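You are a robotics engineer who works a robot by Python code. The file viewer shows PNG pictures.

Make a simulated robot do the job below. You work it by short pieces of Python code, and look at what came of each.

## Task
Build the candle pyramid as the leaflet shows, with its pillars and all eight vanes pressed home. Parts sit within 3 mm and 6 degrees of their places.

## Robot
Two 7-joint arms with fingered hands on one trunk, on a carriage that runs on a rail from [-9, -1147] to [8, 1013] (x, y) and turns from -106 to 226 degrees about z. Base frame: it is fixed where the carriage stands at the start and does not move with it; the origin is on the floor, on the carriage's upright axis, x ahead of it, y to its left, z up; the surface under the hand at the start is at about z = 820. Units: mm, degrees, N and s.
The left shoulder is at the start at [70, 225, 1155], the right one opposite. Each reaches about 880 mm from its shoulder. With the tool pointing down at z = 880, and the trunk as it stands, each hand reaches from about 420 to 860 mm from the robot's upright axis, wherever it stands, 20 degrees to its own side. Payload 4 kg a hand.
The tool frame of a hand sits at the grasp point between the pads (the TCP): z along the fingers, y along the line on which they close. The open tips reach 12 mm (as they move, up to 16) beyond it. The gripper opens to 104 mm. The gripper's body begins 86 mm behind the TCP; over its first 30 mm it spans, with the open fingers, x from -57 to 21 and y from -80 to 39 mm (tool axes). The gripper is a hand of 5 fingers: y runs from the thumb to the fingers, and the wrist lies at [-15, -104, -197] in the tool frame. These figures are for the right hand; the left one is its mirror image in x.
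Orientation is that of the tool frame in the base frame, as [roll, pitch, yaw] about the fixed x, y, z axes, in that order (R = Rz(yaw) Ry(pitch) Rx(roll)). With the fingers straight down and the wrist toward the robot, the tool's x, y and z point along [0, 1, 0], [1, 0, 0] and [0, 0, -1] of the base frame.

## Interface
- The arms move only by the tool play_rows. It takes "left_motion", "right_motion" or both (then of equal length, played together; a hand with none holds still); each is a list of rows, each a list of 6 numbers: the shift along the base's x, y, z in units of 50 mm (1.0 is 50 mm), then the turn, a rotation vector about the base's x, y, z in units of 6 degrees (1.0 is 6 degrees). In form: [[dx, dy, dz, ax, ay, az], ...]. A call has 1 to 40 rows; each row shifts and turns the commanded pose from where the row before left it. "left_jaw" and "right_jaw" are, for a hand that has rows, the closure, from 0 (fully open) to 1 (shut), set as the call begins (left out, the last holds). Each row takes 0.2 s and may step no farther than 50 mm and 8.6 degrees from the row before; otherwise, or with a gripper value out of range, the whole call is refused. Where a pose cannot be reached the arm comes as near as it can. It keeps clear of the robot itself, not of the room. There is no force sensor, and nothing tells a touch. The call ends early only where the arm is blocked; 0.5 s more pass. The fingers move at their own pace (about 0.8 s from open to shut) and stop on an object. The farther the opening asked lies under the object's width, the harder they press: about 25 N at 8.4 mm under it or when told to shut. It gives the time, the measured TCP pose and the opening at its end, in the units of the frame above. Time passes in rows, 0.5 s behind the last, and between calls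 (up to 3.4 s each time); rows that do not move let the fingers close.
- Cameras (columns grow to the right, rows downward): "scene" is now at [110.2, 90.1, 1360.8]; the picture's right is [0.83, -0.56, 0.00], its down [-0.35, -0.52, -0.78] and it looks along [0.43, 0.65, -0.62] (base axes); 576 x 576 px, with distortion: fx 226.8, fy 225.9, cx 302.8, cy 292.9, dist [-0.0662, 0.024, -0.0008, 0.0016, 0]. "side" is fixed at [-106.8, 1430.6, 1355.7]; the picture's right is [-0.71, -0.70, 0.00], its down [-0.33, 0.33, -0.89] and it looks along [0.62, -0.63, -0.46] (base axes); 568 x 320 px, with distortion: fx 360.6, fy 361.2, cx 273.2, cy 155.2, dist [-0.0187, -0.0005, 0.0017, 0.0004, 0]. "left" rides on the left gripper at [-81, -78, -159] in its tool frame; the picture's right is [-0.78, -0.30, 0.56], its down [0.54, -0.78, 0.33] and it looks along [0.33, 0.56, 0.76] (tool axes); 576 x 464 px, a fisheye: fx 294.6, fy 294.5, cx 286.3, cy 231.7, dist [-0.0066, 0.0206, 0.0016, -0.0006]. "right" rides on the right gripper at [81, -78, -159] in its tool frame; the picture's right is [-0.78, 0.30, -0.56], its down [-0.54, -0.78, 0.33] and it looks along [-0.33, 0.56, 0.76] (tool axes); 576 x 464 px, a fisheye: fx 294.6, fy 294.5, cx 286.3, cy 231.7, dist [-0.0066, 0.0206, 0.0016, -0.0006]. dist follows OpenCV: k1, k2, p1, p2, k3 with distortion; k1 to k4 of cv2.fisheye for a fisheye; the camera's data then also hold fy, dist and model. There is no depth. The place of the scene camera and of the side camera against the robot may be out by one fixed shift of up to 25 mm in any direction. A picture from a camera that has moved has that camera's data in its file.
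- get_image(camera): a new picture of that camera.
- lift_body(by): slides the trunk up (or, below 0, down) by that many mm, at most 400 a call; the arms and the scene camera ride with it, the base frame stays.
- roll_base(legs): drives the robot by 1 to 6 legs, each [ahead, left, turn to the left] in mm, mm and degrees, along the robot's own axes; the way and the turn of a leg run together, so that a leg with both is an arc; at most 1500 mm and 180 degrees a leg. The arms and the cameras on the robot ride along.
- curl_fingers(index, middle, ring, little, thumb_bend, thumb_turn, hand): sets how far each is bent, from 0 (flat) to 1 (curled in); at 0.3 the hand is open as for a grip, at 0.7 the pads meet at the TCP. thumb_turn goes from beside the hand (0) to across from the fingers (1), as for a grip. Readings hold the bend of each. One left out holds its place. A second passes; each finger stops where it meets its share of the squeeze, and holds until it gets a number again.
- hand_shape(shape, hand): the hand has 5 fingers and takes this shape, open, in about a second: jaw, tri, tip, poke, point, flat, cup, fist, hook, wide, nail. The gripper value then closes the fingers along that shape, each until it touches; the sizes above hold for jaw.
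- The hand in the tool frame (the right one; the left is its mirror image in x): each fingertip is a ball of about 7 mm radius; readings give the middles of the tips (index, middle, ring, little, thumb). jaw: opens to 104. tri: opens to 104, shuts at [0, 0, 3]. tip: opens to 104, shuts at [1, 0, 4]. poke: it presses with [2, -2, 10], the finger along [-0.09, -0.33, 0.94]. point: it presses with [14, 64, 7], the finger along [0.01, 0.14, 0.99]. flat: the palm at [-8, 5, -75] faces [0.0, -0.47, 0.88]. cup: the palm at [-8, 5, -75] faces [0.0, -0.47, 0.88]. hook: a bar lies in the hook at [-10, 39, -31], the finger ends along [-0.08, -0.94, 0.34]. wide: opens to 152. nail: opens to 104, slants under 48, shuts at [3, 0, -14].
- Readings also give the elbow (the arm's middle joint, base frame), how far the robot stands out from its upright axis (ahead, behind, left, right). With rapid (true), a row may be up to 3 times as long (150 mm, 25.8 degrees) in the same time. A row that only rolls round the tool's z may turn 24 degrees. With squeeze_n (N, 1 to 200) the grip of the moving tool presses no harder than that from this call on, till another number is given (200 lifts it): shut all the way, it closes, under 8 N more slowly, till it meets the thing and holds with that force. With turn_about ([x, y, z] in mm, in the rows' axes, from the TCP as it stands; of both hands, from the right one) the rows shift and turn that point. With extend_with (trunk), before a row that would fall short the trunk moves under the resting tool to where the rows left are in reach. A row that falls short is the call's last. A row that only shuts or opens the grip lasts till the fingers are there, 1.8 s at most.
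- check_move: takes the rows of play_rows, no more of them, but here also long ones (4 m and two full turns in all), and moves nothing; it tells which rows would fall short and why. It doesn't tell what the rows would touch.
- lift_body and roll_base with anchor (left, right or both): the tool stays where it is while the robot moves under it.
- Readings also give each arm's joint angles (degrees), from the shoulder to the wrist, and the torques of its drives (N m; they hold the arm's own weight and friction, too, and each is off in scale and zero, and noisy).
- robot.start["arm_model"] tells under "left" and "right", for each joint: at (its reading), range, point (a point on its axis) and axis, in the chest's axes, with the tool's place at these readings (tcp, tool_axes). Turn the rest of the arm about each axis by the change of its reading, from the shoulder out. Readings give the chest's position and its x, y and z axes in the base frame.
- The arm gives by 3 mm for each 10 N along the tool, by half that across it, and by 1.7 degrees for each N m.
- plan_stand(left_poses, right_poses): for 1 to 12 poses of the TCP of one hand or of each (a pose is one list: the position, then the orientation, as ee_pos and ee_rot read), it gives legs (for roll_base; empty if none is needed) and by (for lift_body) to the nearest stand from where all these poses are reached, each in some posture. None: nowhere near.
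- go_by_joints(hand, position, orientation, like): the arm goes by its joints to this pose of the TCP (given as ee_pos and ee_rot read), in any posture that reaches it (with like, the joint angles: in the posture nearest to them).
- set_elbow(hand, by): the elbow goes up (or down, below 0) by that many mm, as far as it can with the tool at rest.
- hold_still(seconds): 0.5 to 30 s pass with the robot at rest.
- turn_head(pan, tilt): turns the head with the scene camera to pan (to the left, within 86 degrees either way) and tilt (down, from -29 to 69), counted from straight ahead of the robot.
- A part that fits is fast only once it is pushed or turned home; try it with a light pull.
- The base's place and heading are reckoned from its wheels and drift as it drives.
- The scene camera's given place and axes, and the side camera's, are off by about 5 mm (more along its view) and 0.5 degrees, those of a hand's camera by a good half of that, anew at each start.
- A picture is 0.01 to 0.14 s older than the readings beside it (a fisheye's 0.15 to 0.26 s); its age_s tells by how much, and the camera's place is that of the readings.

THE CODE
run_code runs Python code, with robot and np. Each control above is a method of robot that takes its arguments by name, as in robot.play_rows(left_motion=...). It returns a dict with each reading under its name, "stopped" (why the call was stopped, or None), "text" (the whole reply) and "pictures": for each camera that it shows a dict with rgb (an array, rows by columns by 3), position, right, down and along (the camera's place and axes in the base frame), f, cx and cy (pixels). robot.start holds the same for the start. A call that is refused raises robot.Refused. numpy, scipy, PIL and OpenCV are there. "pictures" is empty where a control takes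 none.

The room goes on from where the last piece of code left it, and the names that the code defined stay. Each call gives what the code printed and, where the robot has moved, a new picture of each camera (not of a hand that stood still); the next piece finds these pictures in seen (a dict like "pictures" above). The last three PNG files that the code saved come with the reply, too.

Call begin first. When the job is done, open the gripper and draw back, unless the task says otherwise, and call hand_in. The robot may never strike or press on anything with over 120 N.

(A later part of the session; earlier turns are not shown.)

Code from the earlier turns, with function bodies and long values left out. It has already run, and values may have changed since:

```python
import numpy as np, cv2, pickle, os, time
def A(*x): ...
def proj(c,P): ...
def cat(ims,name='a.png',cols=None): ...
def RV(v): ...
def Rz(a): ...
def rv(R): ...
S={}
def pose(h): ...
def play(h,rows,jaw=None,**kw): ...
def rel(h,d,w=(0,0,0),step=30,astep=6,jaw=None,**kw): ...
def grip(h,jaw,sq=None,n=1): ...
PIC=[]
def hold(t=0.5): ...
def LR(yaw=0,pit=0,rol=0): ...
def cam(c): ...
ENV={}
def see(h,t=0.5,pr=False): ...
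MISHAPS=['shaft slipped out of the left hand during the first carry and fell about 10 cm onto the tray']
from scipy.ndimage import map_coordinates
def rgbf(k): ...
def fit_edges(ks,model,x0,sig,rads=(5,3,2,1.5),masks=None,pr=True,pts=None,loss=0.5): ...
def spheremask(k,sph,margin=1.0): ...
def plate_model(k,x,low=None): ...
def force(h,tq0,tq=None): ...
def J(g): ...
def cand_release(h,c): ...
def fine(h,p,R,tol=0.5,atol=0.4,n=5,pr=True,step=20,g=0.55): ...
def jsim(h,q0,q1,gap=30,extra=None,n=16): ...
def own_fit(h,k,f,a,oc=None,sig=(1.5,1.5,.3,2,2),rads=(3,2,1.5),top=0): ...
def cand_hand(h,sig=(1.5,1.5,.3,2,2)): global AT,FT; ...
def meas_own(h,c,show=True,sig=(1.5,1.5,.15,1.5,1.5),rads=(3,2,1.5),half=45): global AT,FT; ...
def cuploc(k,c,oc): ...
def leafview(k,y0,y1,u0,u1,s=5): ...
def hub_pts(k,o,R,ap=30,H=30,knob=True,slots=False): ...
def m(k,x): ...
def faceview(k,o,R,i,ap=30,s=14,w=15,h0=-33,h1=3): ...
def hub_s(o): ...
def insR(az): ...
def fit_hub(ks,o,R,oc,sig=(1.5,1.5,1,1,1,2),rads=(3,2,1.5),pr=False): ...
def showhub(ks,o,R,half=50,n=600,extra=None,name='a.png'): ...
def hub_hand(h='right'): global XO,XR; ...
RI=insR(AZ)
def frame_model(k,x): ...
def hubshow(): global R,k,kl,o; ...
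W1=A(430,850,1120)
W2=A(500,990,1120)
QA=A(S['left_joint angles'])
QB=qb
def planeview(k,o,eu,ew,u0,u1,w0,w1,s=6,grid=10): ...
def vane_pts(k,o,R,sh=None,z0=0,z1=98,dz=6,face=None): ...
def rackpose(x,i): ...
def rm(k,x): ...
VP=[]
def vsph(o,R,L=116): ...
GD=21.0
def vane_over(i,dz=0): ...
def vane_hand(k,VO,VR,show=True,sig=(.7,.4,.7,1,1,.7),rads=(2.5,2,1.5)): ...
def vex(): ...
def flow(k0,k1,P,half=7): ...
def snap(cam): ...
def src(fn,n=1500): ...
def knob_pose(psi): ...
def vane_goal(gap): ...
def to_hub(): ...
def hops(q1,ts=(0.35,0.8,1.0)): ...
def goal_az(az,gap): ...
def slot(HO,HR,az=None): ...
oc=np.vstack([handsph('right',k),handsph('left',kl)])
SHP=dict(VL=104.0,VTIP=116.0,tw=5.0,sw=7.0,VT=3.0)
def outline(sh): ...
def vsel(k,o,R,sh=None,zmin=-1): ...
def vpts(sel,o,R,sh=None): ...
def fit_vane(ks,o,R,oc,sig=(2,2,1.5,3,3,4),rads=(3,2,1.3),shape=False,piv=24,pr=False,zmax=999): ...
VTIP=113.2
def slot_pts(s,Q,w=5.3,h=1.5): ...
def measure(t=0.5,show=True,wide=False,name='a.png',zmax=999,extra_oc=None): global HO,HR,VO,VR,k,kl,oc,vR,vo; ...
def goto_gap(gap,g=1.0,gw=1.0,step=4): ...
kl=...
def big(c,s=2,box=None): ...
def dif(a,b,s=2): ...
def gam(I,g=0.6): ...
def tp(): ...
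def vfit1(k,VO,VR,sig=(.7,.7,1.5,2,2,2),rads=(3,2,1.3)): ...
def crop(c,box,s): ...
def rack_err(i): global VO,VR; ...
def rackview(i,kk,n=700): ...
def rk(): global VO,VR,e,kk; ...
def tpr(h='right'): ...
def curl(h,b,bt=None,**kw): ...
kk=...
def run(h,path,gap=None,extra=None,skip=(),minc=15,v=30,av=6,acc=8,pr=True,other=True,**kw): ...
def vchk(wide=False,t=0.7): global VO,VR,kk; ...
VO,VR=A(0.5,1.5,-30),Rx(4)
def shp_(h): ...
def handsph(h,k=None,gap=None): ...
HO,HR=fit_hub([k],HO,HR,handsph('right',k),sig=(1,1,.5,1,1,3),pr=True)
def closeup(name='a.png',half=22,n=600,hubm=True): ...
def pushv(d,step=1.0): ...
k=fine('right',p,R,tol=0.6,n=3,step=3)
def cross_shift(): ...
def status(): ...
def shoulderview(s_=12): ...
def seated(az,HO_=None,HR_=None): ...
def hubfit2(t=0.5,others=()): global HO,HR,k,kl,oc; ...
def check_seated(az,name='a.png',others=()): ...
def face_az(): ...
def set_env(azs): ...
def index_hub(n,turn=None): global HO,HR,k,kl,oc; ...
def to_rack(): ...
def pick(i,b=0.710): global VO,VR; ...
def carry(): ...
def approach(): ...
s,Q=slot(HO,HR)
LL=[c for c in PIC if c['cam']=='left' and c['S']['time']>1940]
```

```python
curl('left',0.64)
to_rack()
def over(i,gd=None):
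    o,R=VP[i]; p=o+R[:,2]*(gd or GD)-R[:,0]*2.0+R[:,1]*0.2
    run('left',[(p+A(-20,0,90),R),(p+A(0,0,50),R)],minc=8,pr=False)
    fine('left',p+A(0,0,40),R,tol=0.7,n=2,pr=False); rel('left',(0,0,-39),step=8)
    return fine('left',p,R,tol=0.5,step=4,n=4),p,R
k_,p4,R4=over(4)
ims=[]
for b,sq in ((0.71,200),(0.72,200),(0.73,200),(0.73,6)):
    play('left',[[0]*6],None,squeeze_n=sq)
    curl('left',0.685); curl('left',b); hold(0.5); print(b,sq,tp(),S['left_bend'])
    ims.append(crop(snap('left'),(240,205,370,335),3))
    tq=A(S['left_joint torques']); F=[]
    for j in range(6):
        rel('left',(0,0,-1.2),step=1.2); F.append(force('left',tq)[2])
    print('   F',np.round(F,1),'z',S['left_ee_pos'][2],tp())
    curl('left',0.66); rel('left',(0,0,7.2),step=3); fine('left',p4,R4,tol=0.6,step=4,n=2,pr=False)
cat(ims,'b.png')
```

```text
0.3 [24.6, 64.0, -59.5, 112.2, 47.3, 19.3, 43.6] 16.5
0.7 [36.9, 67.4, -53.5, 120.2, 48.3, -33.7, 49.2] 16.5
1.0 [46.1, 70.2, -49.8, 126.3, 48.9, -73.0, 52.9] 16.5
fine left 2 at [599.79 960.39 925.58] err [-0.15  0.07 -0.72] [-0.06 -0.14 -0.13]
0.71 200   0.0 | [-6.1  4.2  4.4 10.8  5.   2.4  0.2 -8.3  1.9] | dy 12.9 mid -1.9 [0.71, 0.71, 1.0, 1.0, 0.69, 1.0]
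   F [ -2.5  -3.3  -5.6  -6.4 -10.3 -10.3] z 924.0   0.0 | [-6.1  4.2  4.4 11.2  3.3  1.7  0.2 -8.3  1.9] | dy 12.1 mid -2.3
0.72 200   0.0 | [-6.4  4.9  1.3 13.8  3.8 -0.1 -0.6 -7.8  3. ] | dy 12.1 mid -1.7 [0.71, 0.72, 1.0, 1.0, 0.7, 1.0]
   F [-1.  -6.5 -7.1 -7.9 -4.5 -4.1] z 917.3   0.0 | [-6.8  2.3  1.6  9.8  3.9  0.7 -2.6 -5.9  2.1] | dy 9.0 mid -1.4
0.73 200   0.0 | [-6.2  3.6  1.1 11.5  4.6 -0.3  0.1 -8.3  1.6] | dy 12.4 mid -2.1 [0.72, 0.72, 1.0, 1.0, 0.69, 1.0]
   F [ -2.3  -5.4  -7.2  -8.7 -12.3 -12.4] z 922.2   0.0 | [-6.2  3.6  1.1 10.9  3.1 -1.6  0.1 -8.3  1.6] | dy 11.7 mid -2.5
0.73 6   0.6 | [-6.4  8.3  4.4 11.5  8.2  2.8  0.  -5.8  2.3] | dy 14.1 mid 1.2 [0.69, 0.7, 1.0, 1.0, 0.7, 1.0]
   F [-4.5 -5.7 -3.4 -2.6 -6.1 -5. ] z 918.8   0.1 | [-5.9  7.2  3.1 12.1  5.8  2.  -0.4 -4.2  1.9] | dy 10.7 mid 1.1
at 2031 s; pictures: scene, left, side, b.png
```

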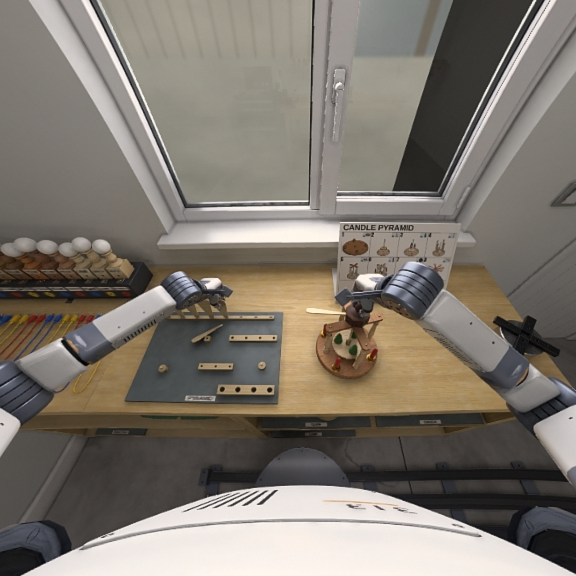

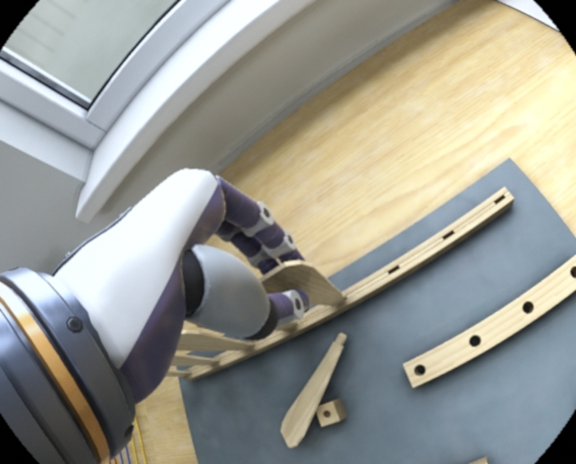

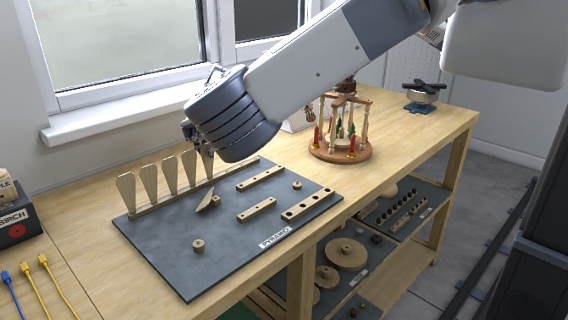

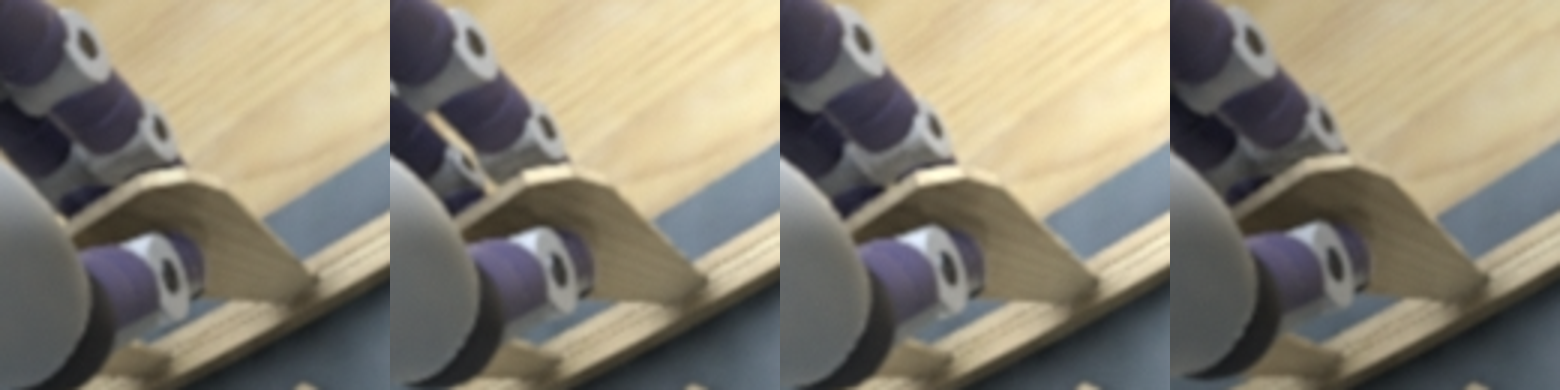

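```python
def vpresent(kk,VO,VR):
    """colour of the vane's face where the thumb does not hide it"""
    P=np.array([[x,-1.35,z] for z,xs in((8,(-10,)),(20,(-15,)),(40,(-13,)),(60,(-8,)),(80,(-3,)),(95,(0,))) for x in xs])@VR.T+VO
    U=proj(kk,P@kk['R'].T+kk['p']); im=np.asarray(kk['rgb']).astype(float)
    c=np.array([im[int(round(v)),int(round(u))] for u,v in U]); r=(c[:,0]-c[:,2])/(c.sum(1)/3+1)
    return bool(np.all(r[:3]>0.12)),np.round(r,2)
for c in [c for c in PIC if c['id'] in(1136,1137,1138,1139)]: print(c['id'],vpresent(cam(c),A(1.1,-1.7,-22.1),RV(A(-1.6,2.4,-2.3))))
play('left',[[0]*6],None,squeeze_n=3)
curl('left',0.685); curl('left',0.715); hold(0.5); print(tp(),S['left_bend'])
k_=see('left'); VO,VR=k_['R'].T@(VP[4][0]-k_['p']),k_['R'].T@VP[4][1]
rel('left',(0,0,5),step=2); ims=[]
for j in range(8):
    rel('left',(0,0,2),step=2); rel('left',(0,0,-2),step=2); I=vchk(t=1.0)
    if j in(0,7): ims.append(I)
print(vpresent(kk,VO,VR)); cat(ims,'b.png')
```

```text
1136 (True, array([0.35, 0.31, 0.35, 0.33, 0.36, 0.34]))
1137 (False, array([-0.4 , -0.23,  0.31,  0.27, -0.2 , -0.18]))
1138 (False, array([-0.33, -0.3 , -0.01, -0.01,  0.  ,  0.01]))
1139 (False, array([-0.26, -0.29, -0.05, -0.03,  0.04,  0.5 ]))
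  1.1 | [-5.9  7.3  4.2 10.9  7.3  3.4 -0.3 -8.7  2.4] | dy 16.0 mid -0.7 [0.7, 0.7, 1.0, 1.0, 0.7, 1.0]
      1.1 | [-5.9  7.3  4.2 10.9  7.3  3.4 -0.3 -8.7  2.4] | dy 16.0 mid -0.7 [  2.   -0.4 -21.6] [-0.9  0.9 -0.7] [ 3.8  1.5 91.6]
      1.1 | [-5.9  7.3  4.2 10.9  7.3  3.4 -0.3 -8.7  2.4] | dy 16.0 mid -0.7 [  2.   -0.3 -21.6] [-0.8  0.8 -1. ] [ 3.7  1.2 91.6]
      1.1 | [-5.9  7.3  4.2 10.9  7.3  3.4 -0.3 -8.7  2.4] | dy 16.0 mid -0.7 [  2.2  -0.4 -21.7] [-0.5  0.7 -1.7] [ 3.6  0.5 91.5]
      1.1 | [-5.9  7.3  4.2 10.9  7.3  3.4 -0.3 -8.7  2.4] | dy 16.0 mid -0.7 [  1.9  -0.4 -21.8] [-0.4  1.1 -1.8] [ 4.1  0.4 91.4]
      1.1 | [-5.9  7.3  4.2 10.9  7.3  3.4 -0.3 -8.7  2.4] | dy 16.0 mid -0.7 [  1.9  -0.6 -21.8] [-0.8  1.1 -1.6] [ 4.   1.  91.3]
      1.1 | [-5.9  7.3  4.2 10.9  7.3  3.4 -0.3 -8.7  2.4] | dy 16.0 mid -0.7 [  2.1  -0.6 -22. ] [-0.7  0.6 -2. ] [ 3.3  0.7 91.2]
      1.1 | [-5.9  7.3  4.2 10.9  7.3  3.4 -0.3 -8.7  2.4] | dy 16.0 mid -0.7 [  1.9  -0.8 -22. ] [-1.1  0.9 -1.8] [ 3.7  1.4 91.1]
      1.1 | [-5.9  7.3  4.2 10.9  7.3  3.4 -0.3 -8.7  2.4] | dy 16.0 mid -0.7 [  1.9  -1.  -22.1] [-1.5  0.9 -1.6] [ 3.8  1.9 91.1]
(True, array([0.35, 0.37, 0.33, 0.31, 0.31, 0.27]))
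at 2053 s; pictures: scene, left, side, b.png
```

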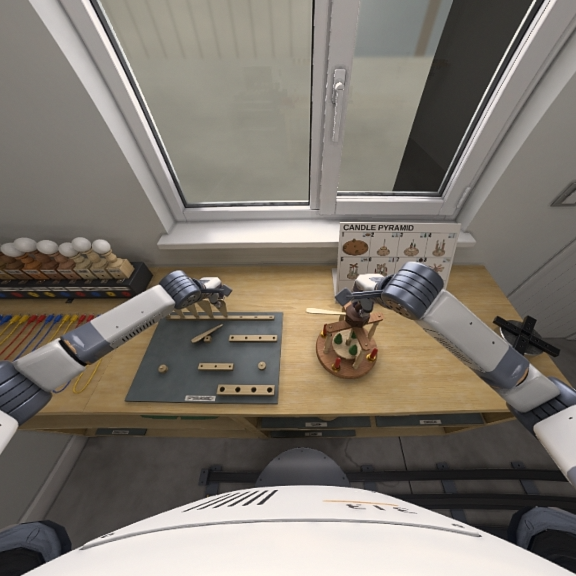

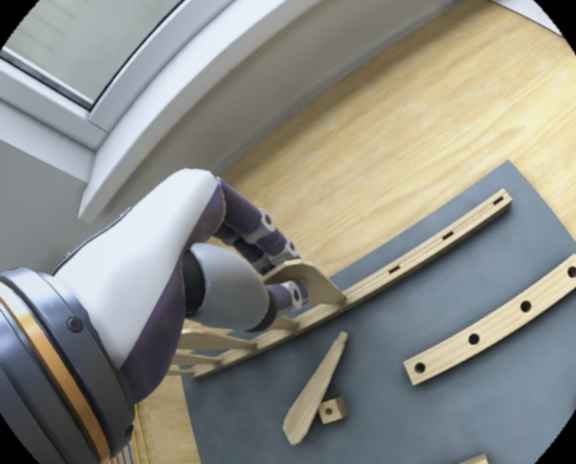

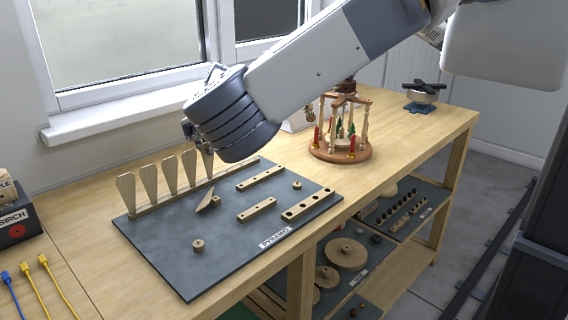

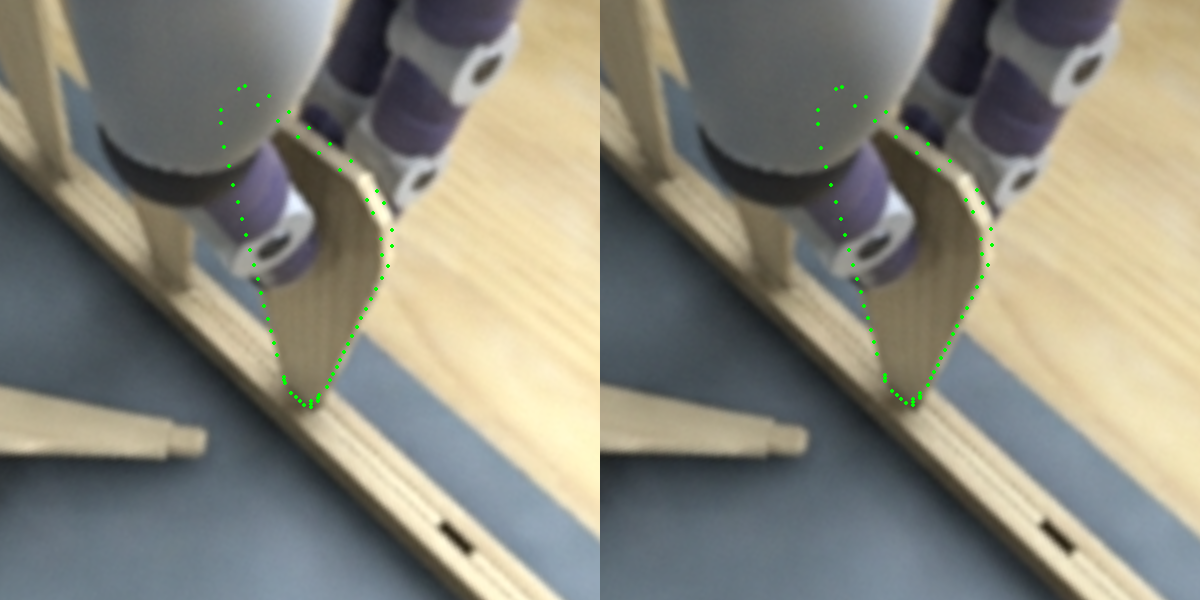

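```python
def vok(wide=False,t=0.5):
    I=vchk(wide,t); ok,r=vpresent(kk,VO,VR)
    if not ok: cat([I],'a.png'); raise RuntimeError('vane not seen %s'%r)
    return I
def carry():
    p,R=pose('left'); ims=[]
    run('left',[(A(p[0],p[1],1000),R)],gap=2,extra=vex(),minc=0,v=10,acc=3,pr=False); vok()
    run('left',[(A(p[0]-25,p[1],1055),R)],gap=2,extra=vex(),minc=3,v=12,acc=3,pr=False); vok()
    run('left',[(W2,LR(0))],gap=2,extra=vex(),minc=10,v=15,acc=3,pr=False); ims.append(vok())
    q0=A(S['left_joint angles']); w=jsim('left',q0,QA,gap=2,extra=vex()); assert w[0][0]>25,w[0]
    hops(QA,(0.25,0.45,0.75)); assert S['left_joint angles'][5]>15
    ims.append(vok(True))
    pg,Rg=vane_goal(80)
    run('left',[(W1,RI),(pg+A(0,0,45),Rg)],gap=2,extra=vex(),minc=12,v=15,av=3,acc=3,pr=False); ims.append(vok(True))
    run('left',[vane_goal(65),vane_goal(20)],gap=2,extra=vex(),minc=8,v=12,av=3,acc=3,pr=False)
    cat(ims,'b.png')
ENV.pop('vane4',None)
rel('left',(0,0,12),step=2); vok(True); rel('left',(0,0,20),step=5); vok(t=1)
carry(); approach(); closeup()
```

```text
1.1 | [-5.9  7.3  4.2 10.9  7.3  3.4 -0.3 -8.7  2.4] | dy 16.0 mid -0.7 [  1.9  -0.7 -22.2] [-0.5  0.7 -2.3] [ 3.4  0.3 91. ]
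      1.1 | [-5.9  7.3  4.2 10.9  7.3  3.4 -0.3 -8.7  2.4] | dy 16.0 mid -0.7 [  1.8  -0.9 -22.4] [-0.9  0.9 -2.4] [ 3.6  0.8 90.8]
      1.1 | [-5.9  7.3  4.2 10.9  7.3  3.4 -0.3 -8.7  2.4] | dy 16.0 mid -0.7 [  2.1  -1.  -22.5] [-0.9  0.5 -3. ] [ 3.1  0.8 90.6]
      1.1 | [-5.9  7.3  4.2 10.9  7.3  3.4 -0.3 -8.7  2.4] | dy 16.0 mid -0.7 [  2.2  -1.2 -22.8] [-1.3  0.5 -3.3] [ 3.3  1.3 90.3]
      1.1 | [-5.9  7.3  4.2 10.9  7.3  3.4 -0.3 -8.7  2.4] | dy 16.0 mid -0.7 [  2.3  -1.2 -23. ] [-1.   0.7 -3.6] [ 3.7  0.7 90.1]
0.25 [40.7, 68.3, -56.2, 121.0, 49.1, -38.7, 49.4] 1.1
0.45 [34.9, 66.7, -59.4, 117.1, 48.6, -12.4, 46.8] 1.1
0.75 [25.5, 64.1, -64.0, 110.7, 48.1, 27.7, 42.0] 1.1
      1.1 | [-5.9  7.3  4.2 10.9  7.3  3.4 -0.3 -8.7  2.4] | dy 16.0 mid -0.7 [  1.9  -0.8 -23.5] [-0.1  0.6 -2.6] [ 3.1 -0.6 89.7]
      1.1 | [-5.9  7.3  4.2 10.9  7.3  3.4 -0.3 -8.7  2.4] | dy 16.0 mid -0.7 [  1.9  -0.4 -22.1] [ 1.  -0.7 -2.2] [ 0.4 -2.4 91. ]
tip-slot [ -2.22   7.77 -21.3 ] ang [-2.6 -2.1 -1.2] | hand [  4.5  -1.3 -23.8] [-2.5 -3.2 -3. ] | hub [ 479.8  543.6 1045.7] [-0.8  2.5 -8.2]
tip-slot [ -1.28   9.15 -21.75] ang [-3.3 -1.6 -2.4] | hand [  4.2  -1.9 -24.4] [-3.4 -2.7 -4.2] | hub [ 479.7  543.7 1045.6] [-0.9  2.4 -8. ]
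tip-slot [  2.6    0.12 -12.53] ang [0.4 1.8 1.4] | hand [  2.8  -1.6 -24.5] [-3.1 -0.7 -3.8] | hub [ 480.2  543.8 1044.8] [-1.7  3.3 -7.8]
tip-slot [ 1.82 -1.4  -6.5 ] ang [1.4 1.9 2.3] | hand [  2.2  -1.2 -24.9] [-2.4  0.4 -2.6] | hub [ 480.   543.9 1045.2] [-1.9  3.2 -7.5]
at 2082 s; pictures: scene, left, side, b.png, a.png
```

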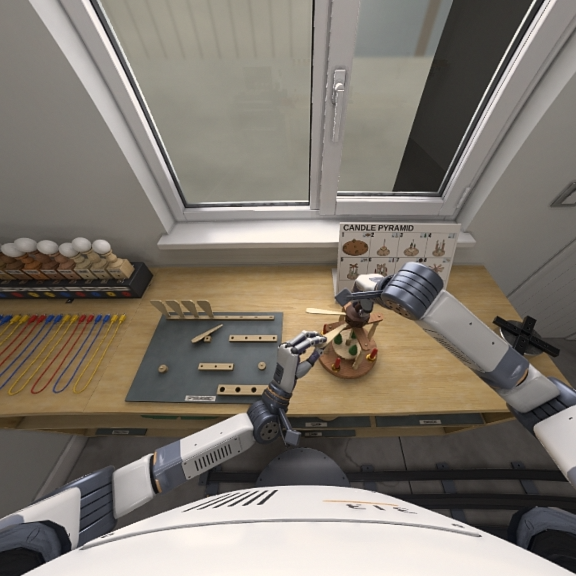

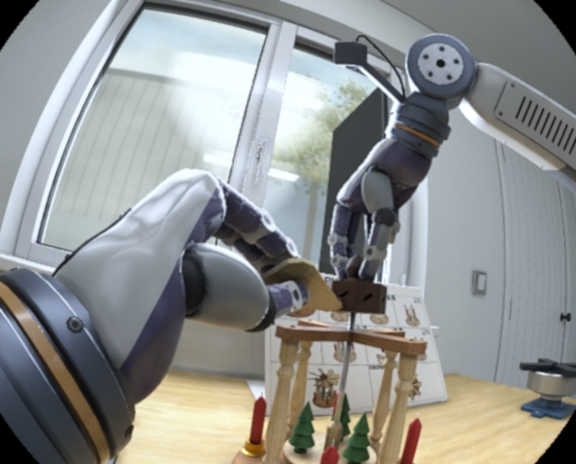

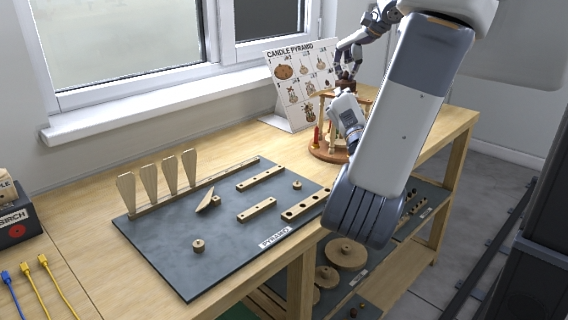

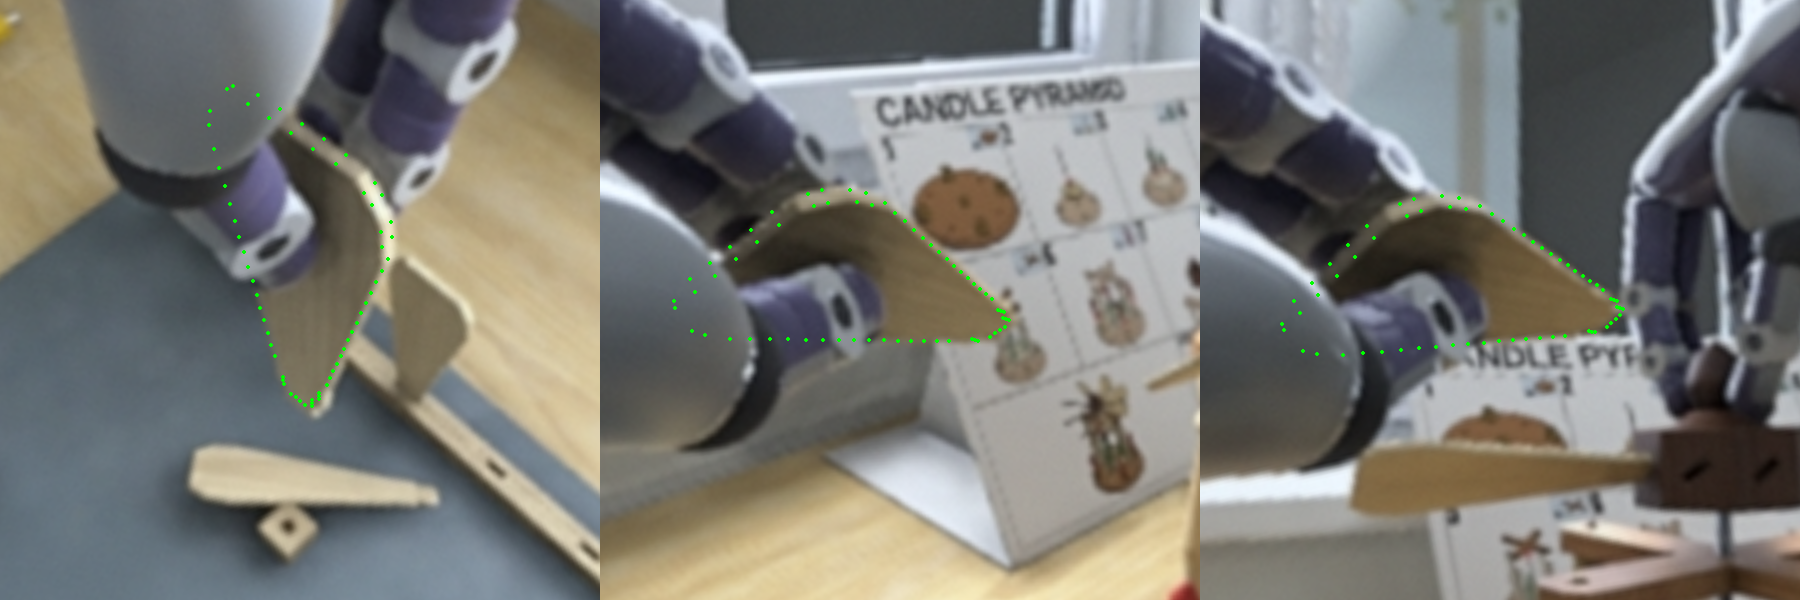

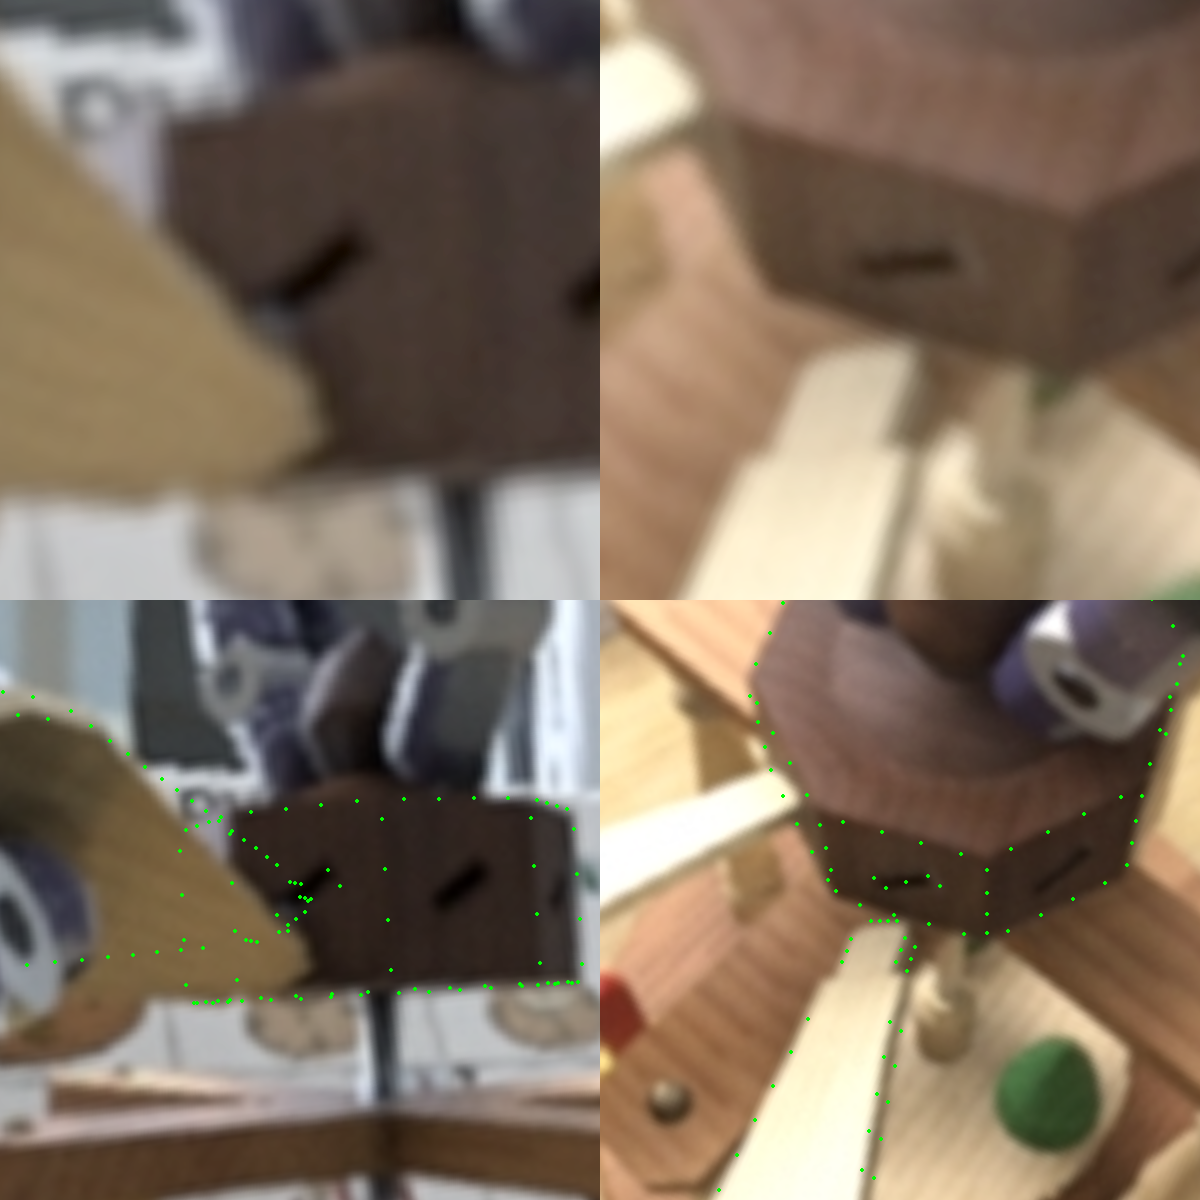

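```python
s,Q=slot(HO,HR); rel('left',-Q[:,2]*8+A(0,0,8),step=4)
src('spheremask'); src('rgbf')
def escore(k_,P,T,mask):
    U=proj(k_,P); D=proj(k_,P+0.05*T)-U; D/=np.linalg.norm(D,axis=1)[:,None]+1e-12; N=np.c_[-D[:,1],D[:,0]]; im=rgbf(k_)
    f=lambda V:np.stack([map_coordinates(im[...,c],[V[:,1],V[:,0]],order=1,mode='nearest') for c in range(3)],-1)
    g=np.linalg.norm(f(U+0.9*N)-f(U-0.9*N),axis=1); return (np.minimum(g,45)*mask).sum()
def vsearch(ks,kh,VO,VR,ov,span=7,zmax=999,y0=-0.7):
    piv=3-VO[2]; c=VO+VR[:,2]*piv; c[1]=0.5*(c[1]+y0); R0=kh['R']; sels=[];ms=[]
    o=kh['p']+R0@(c-VR[:,2]*piv); P0=outline(SHP)[0]
    for k_ in ks:
        i,sg=vsel(k_,o,R0@VR); m=P0[i,2]<zmax; sel=(i[m],sg[m]); P,T=vpts(sel,o,R0@VR); sels.append(sel); ms.append(spheremask(k_,ov,0.5)(proj(k_,P),P))
    res=[]
    for a in np.arange(-span,span+.01,0.5):
        for b in np.arange(-span*.7,span*.7+.01,0.5):
            Rr=VR@RV(A(a,b,0)); o=kh['p']+R0@(c-Rr[:,2]*piv)
            res.append((sum(escore(k_,*vpts(sel,o,R0@Rr),m) for k_,sel,m in zip(ks,sels,ms)),a,b))
    res.sort(reverse=True); sc,a,b=res[0]; alt=[r for r in res if np.hypot(r[1]-a,r[2]-b)>2][0]
    Rr=VR@RV(A(a,b,0)); return c-Rr[:,2]*piv,Rr,sc/alt[0]
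def measure(t=0.5,show=False,wide=False,zmax=999,**kw):
    global kl,k,HO,HR,VO,VR,vo,vR,oc,QUAL
    kl=see('left',t); k=see('right',0)
    oc=np.vstack([handsph('right',k),handsph('left',kl)])
    ov=np.vstack([oc]+[ENV[n] for n in ENV if n.startswith('V')])
    VO,VR,QUAL=vsearch([kl,k],kl,VO,VR,ov,span=8 if wide else 3,zmax=zmax)
    vo,vR=fit_vane([kl,k],kl['p']+kl['R']@VO,kl['R']@VR,ov,sig=(1,.7,1.5,1.5,1.5,4),rads=(2.5,1.8,1.3),zmax=zmax)
    VO=kl['R'].T@(vo-kl['p']); VR=kl['R'].T@vR
    HO,HR=fit_hub([k,kl],HO,HR,np.vstack([ov,vsph(vo,vR,min(114,zmax))+A(0,0,0,.5)]),sig=(1.5,1.5,1,1.5,1.5,2))
    s,Q=slot(HO,HR); e=Q.T@(vo+vR[:,2]*VTIP-s); w=rv(Q.T@vR)
    print('tip-slot',np.round(e,2),'ang',np.round(w,1),'q %.2f'%QUAL,'| hand',np.round(VO,1),np.round(rv(VR),1),'| hub',np.round(HO,1),np.round(HR[:2,2]*57.3,1),round(face_az(),1))
    return e,w
VO,VR=A(1.9,-0.8,-22.3),RV(A(0.5,0.5,-2.3))
measure(wide=True); measure(0); print(cross_shift(),tpr(),k['p']); closeup(half=30)
```

```text
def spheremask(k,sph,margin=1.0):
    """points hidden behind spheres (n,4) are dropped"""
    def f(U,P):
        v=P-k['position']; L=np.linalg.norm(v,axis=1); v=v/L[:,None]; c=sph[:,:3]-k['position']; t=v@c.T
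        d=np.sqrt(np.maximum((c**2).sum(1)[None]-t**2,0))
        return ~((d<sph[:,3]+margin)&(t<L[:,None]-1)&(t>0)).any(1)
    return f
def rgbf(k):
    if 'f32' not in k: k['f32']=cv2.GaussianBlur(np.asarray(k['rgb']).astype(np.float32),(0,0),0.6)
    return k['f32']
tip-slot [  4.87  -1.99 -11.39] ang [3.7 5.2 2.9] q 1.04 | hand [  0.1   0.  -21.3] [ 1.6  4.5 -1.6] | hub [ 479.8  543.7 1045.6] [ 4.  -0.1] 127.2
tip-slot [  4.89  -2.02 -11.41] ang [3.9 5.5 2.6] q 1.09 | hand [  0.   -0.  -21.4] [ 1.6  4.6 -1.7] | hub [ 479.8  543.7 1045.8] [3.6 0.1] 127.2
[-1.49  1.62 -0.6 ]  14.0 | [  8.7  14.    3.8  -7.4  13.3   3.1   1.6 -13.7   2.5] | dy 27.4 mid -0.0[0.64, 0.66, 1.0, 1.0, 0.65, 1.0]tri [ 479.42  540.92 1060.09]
at 2083 s; pictures: scene, left, side, a.png
```

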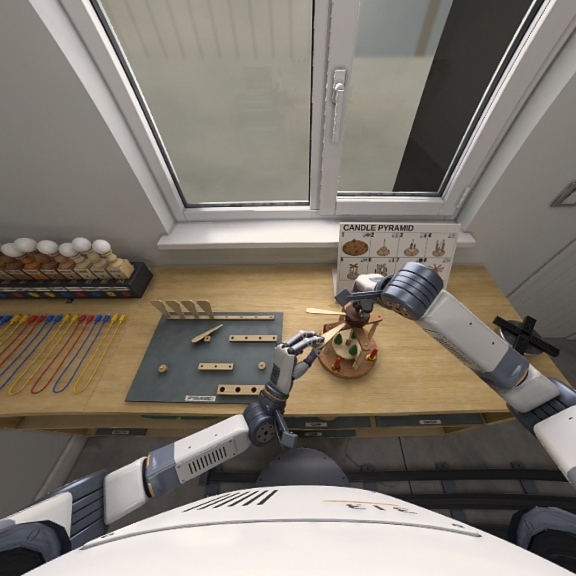

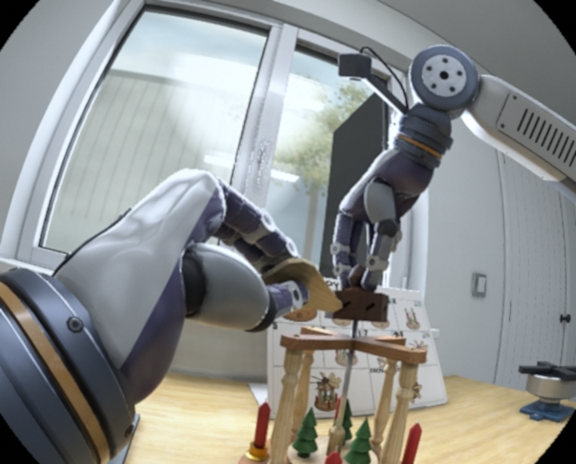

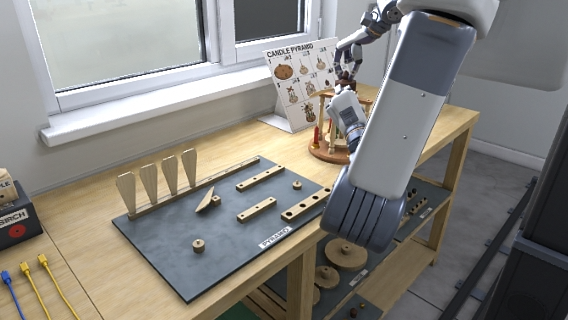

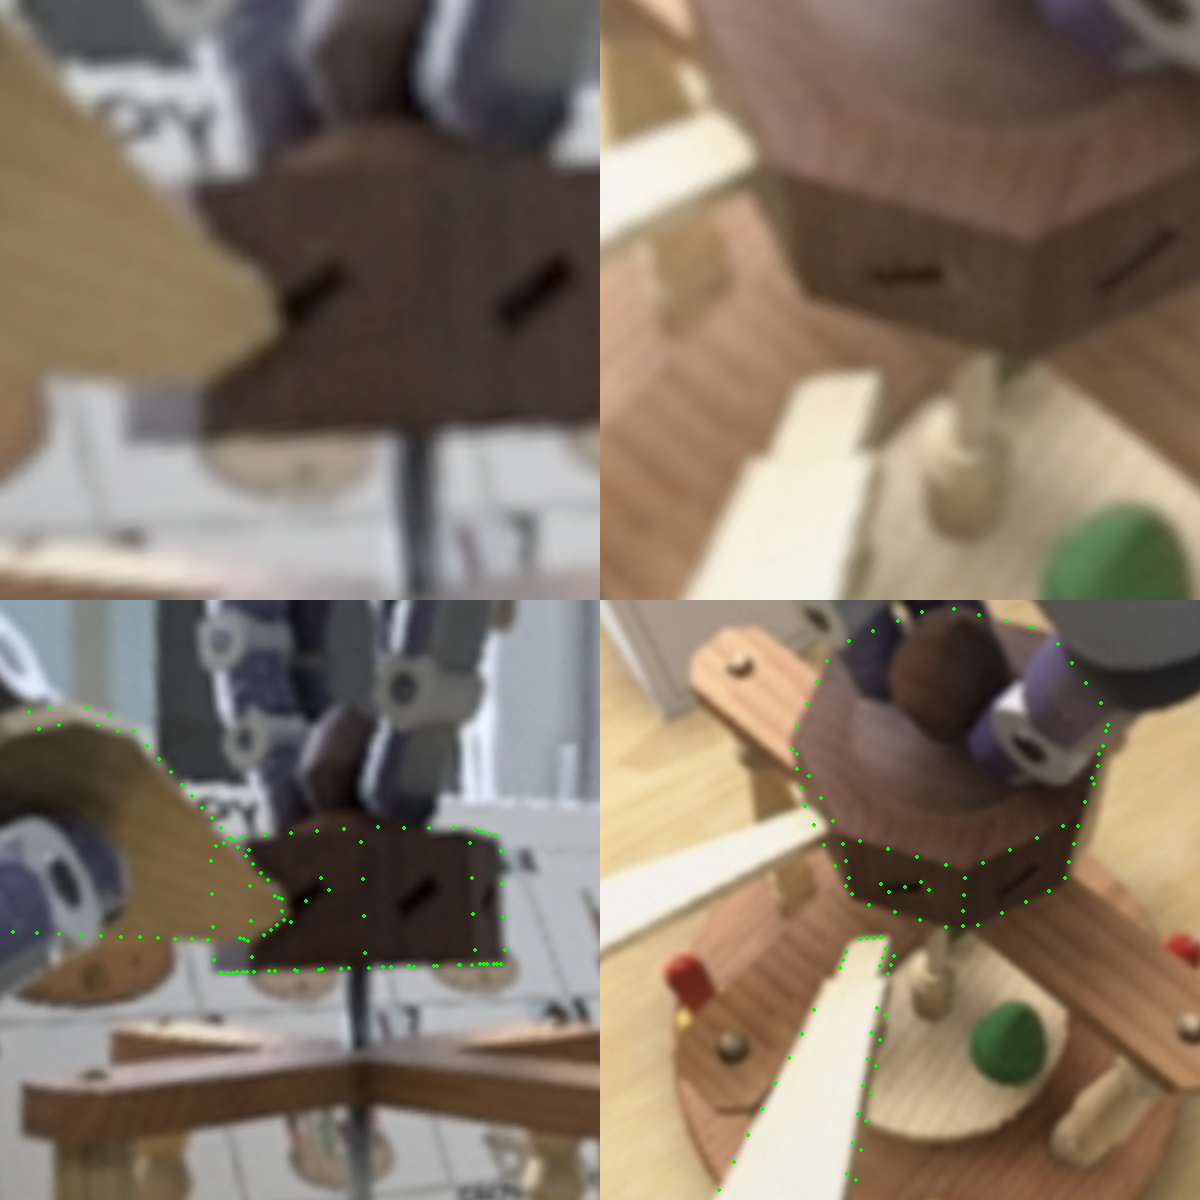

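```python
s,Q=slot(HO,HR); rel('left',-Q[:,2]*8,step=4)
grip('right',J(30),200)
HO=HO+A(0,-2,0)
measure(1.0); measure(0); print(cross_shift(),k['p'])
ov=np.vstack([oc,vsph(vo,vR,104)+A(0,0,0,2),hub_s(HO),ENV['V0']])
x=fit_edges([k,kl],lambda k_,x:plate_model(k_,x),np.zeros(3),[2,2,.5],rads=(3,2,1.5),masks=[spheremask(kk,ov,1) for kk in (k,kl)]); 
closeup(half=30)
```

```text
tip-slot [  4.56  -0.77 -19.87] ang [5.3 4.8 4.1] q 1.06 | hand [ -0.3  -0.  -21.2] [ 1.6  4.7 -1.7] | hub [ 480.7  543.7 1044.1] [4.3 1.6] 128.8
tip-slot [  2.88  -0.27 -19.45] ang [7.1 7.4 3.2] q 1.06 | hand [ -0.2   0.1 -20.9] [ 1.6  4.7 -1.7] | hub [ 479.7  544.6 1045.2] [1.8 3.3] 127.7
[-1.52  1.29 -0.99] [ 479.21  541.46 1058.5 ]
fit [-0.43  1.04 -0.03] sd [0.37 0.3  0.35] n 47 med 0.45
at 2086 s; pictures: scene, right, left, side, a.png
```

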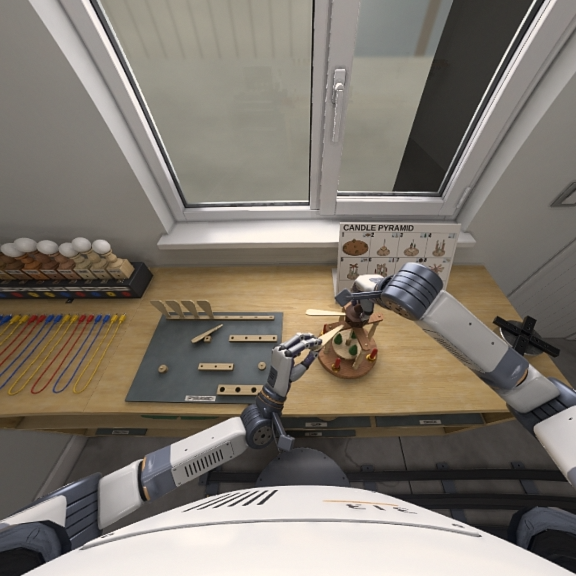

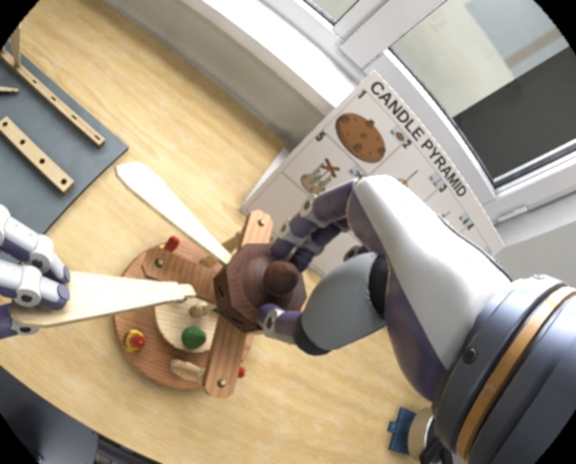

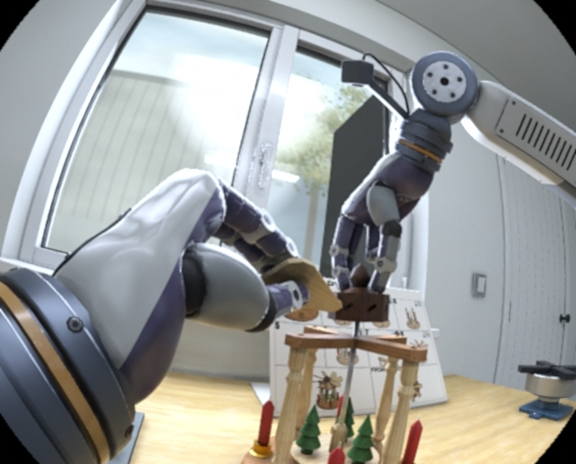

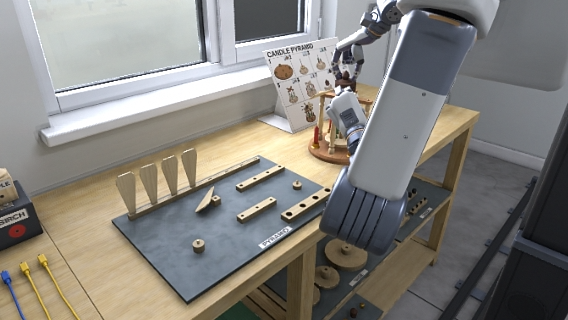

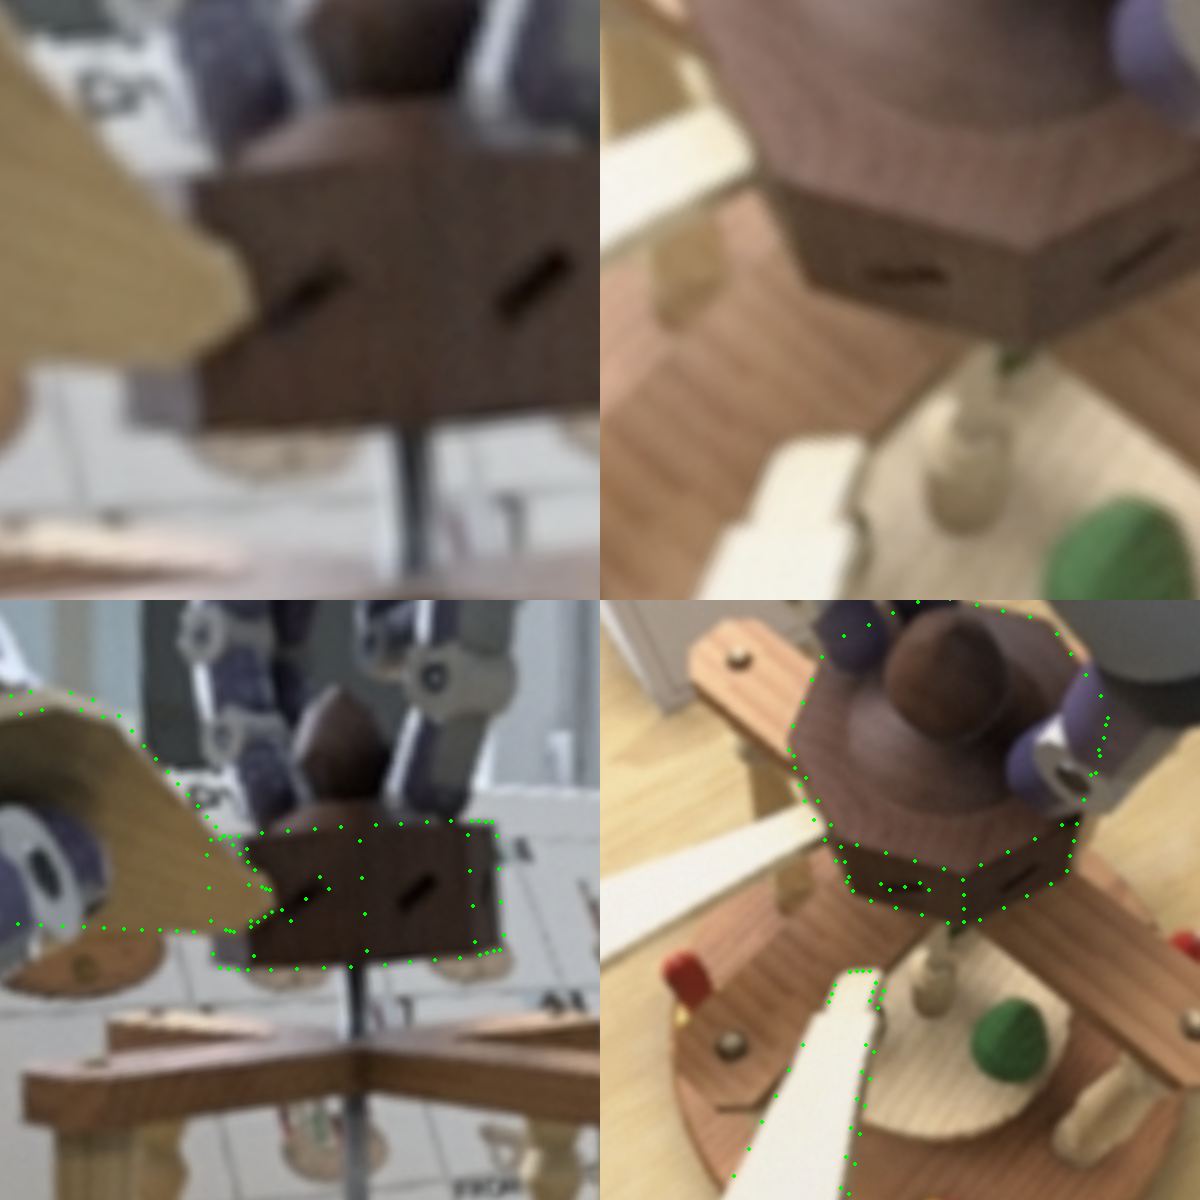

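```python
KN=A(478.6,542.4,1060.0)
def knob_pose(psi): R=LR(psi); return KN-R[:,1]*0.8+R[:,0]*1.5,R
def knob_close(sq=6):
    play('right',[[0]*6],None,squeeze_n=sq); curl('right',0.625); curl('right',0.665)
curl('right',0.58)
p,R=knob_pose(5); fine('right',p,R,tol=0.6,n=3,step=3)
knob_close(); print(tpr())
HO=HO+A(-1,-2,0.6); HR=Rz(face_az()-135)
measure(1.0); measure(1.0); print(cross_shift(),tpr())
goto_gap(12); measure(); goto_gap(6,0.8,0.5); measure(); closeup()
```

```text
fine right 3 at [ 477.8   543.91 1059.93] err [-0.12 -0.08  0.07] [ 0.02 -0.08  0.08]
 15.3 | [  7.   16.4   5.  -12.2  15.7   4.7  -0.1 -12.3   3.6] | dy 28.3 mid 1.9[0.62, 0.63, 0.95, 0.96, 0.67, 1.0]fingers
tip-slot [  5.3   -1.62 -18.65] ang [5.3 4.8 2.5] q 1.03 | hand [ -0.2   0.1 -20.8] [ 1.5  4.6 -1.7] | hub [ 479.4  543.9 1045.4] [3.  0.6] 128.6
tip-slot [  5.41  -1.63 -18.72] ang [5.3 4.8 2.7] q 1.05 | hand [ -0.1   0.2 -20.8] [ 1.6  4.6 -1.7] | hub [ 479.7  543.9 1045.3] [3.2 0.7] 128.6
[-1.16  1.38 -0.99]  15.8 | [  7.   16.4   5.  -10.6  15.    4.8  -1.4 -13.7   3.3] | dy 29.4 mid 1.0[0.62, 0.63, 0.95, 0.96, 0.66, 1.0]fingers
tip-slot [  0.2    2.17 -11.82] ang [ 0.9  0.5 -0.7] q 1.13 | hand [ -0.    0.1 -21.2] [ 1.7  4.8 -2.1] | hub [ 479.4  543.9 1045.6] [2.4 1.3] 129.1
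tip-slot [ 0.61 -1.84 -5.31] ang [ 0.2 -0.3 -0.5] q 1.09 | hand [ -0.1   0.2 -20.8] [ 1.7  4.9 -2.2] | hub [ 479.4  543.9 1045.8] [2.7 0.5] 129.3
at 2099 s; pictures: scene, right, left, side, a.png
```

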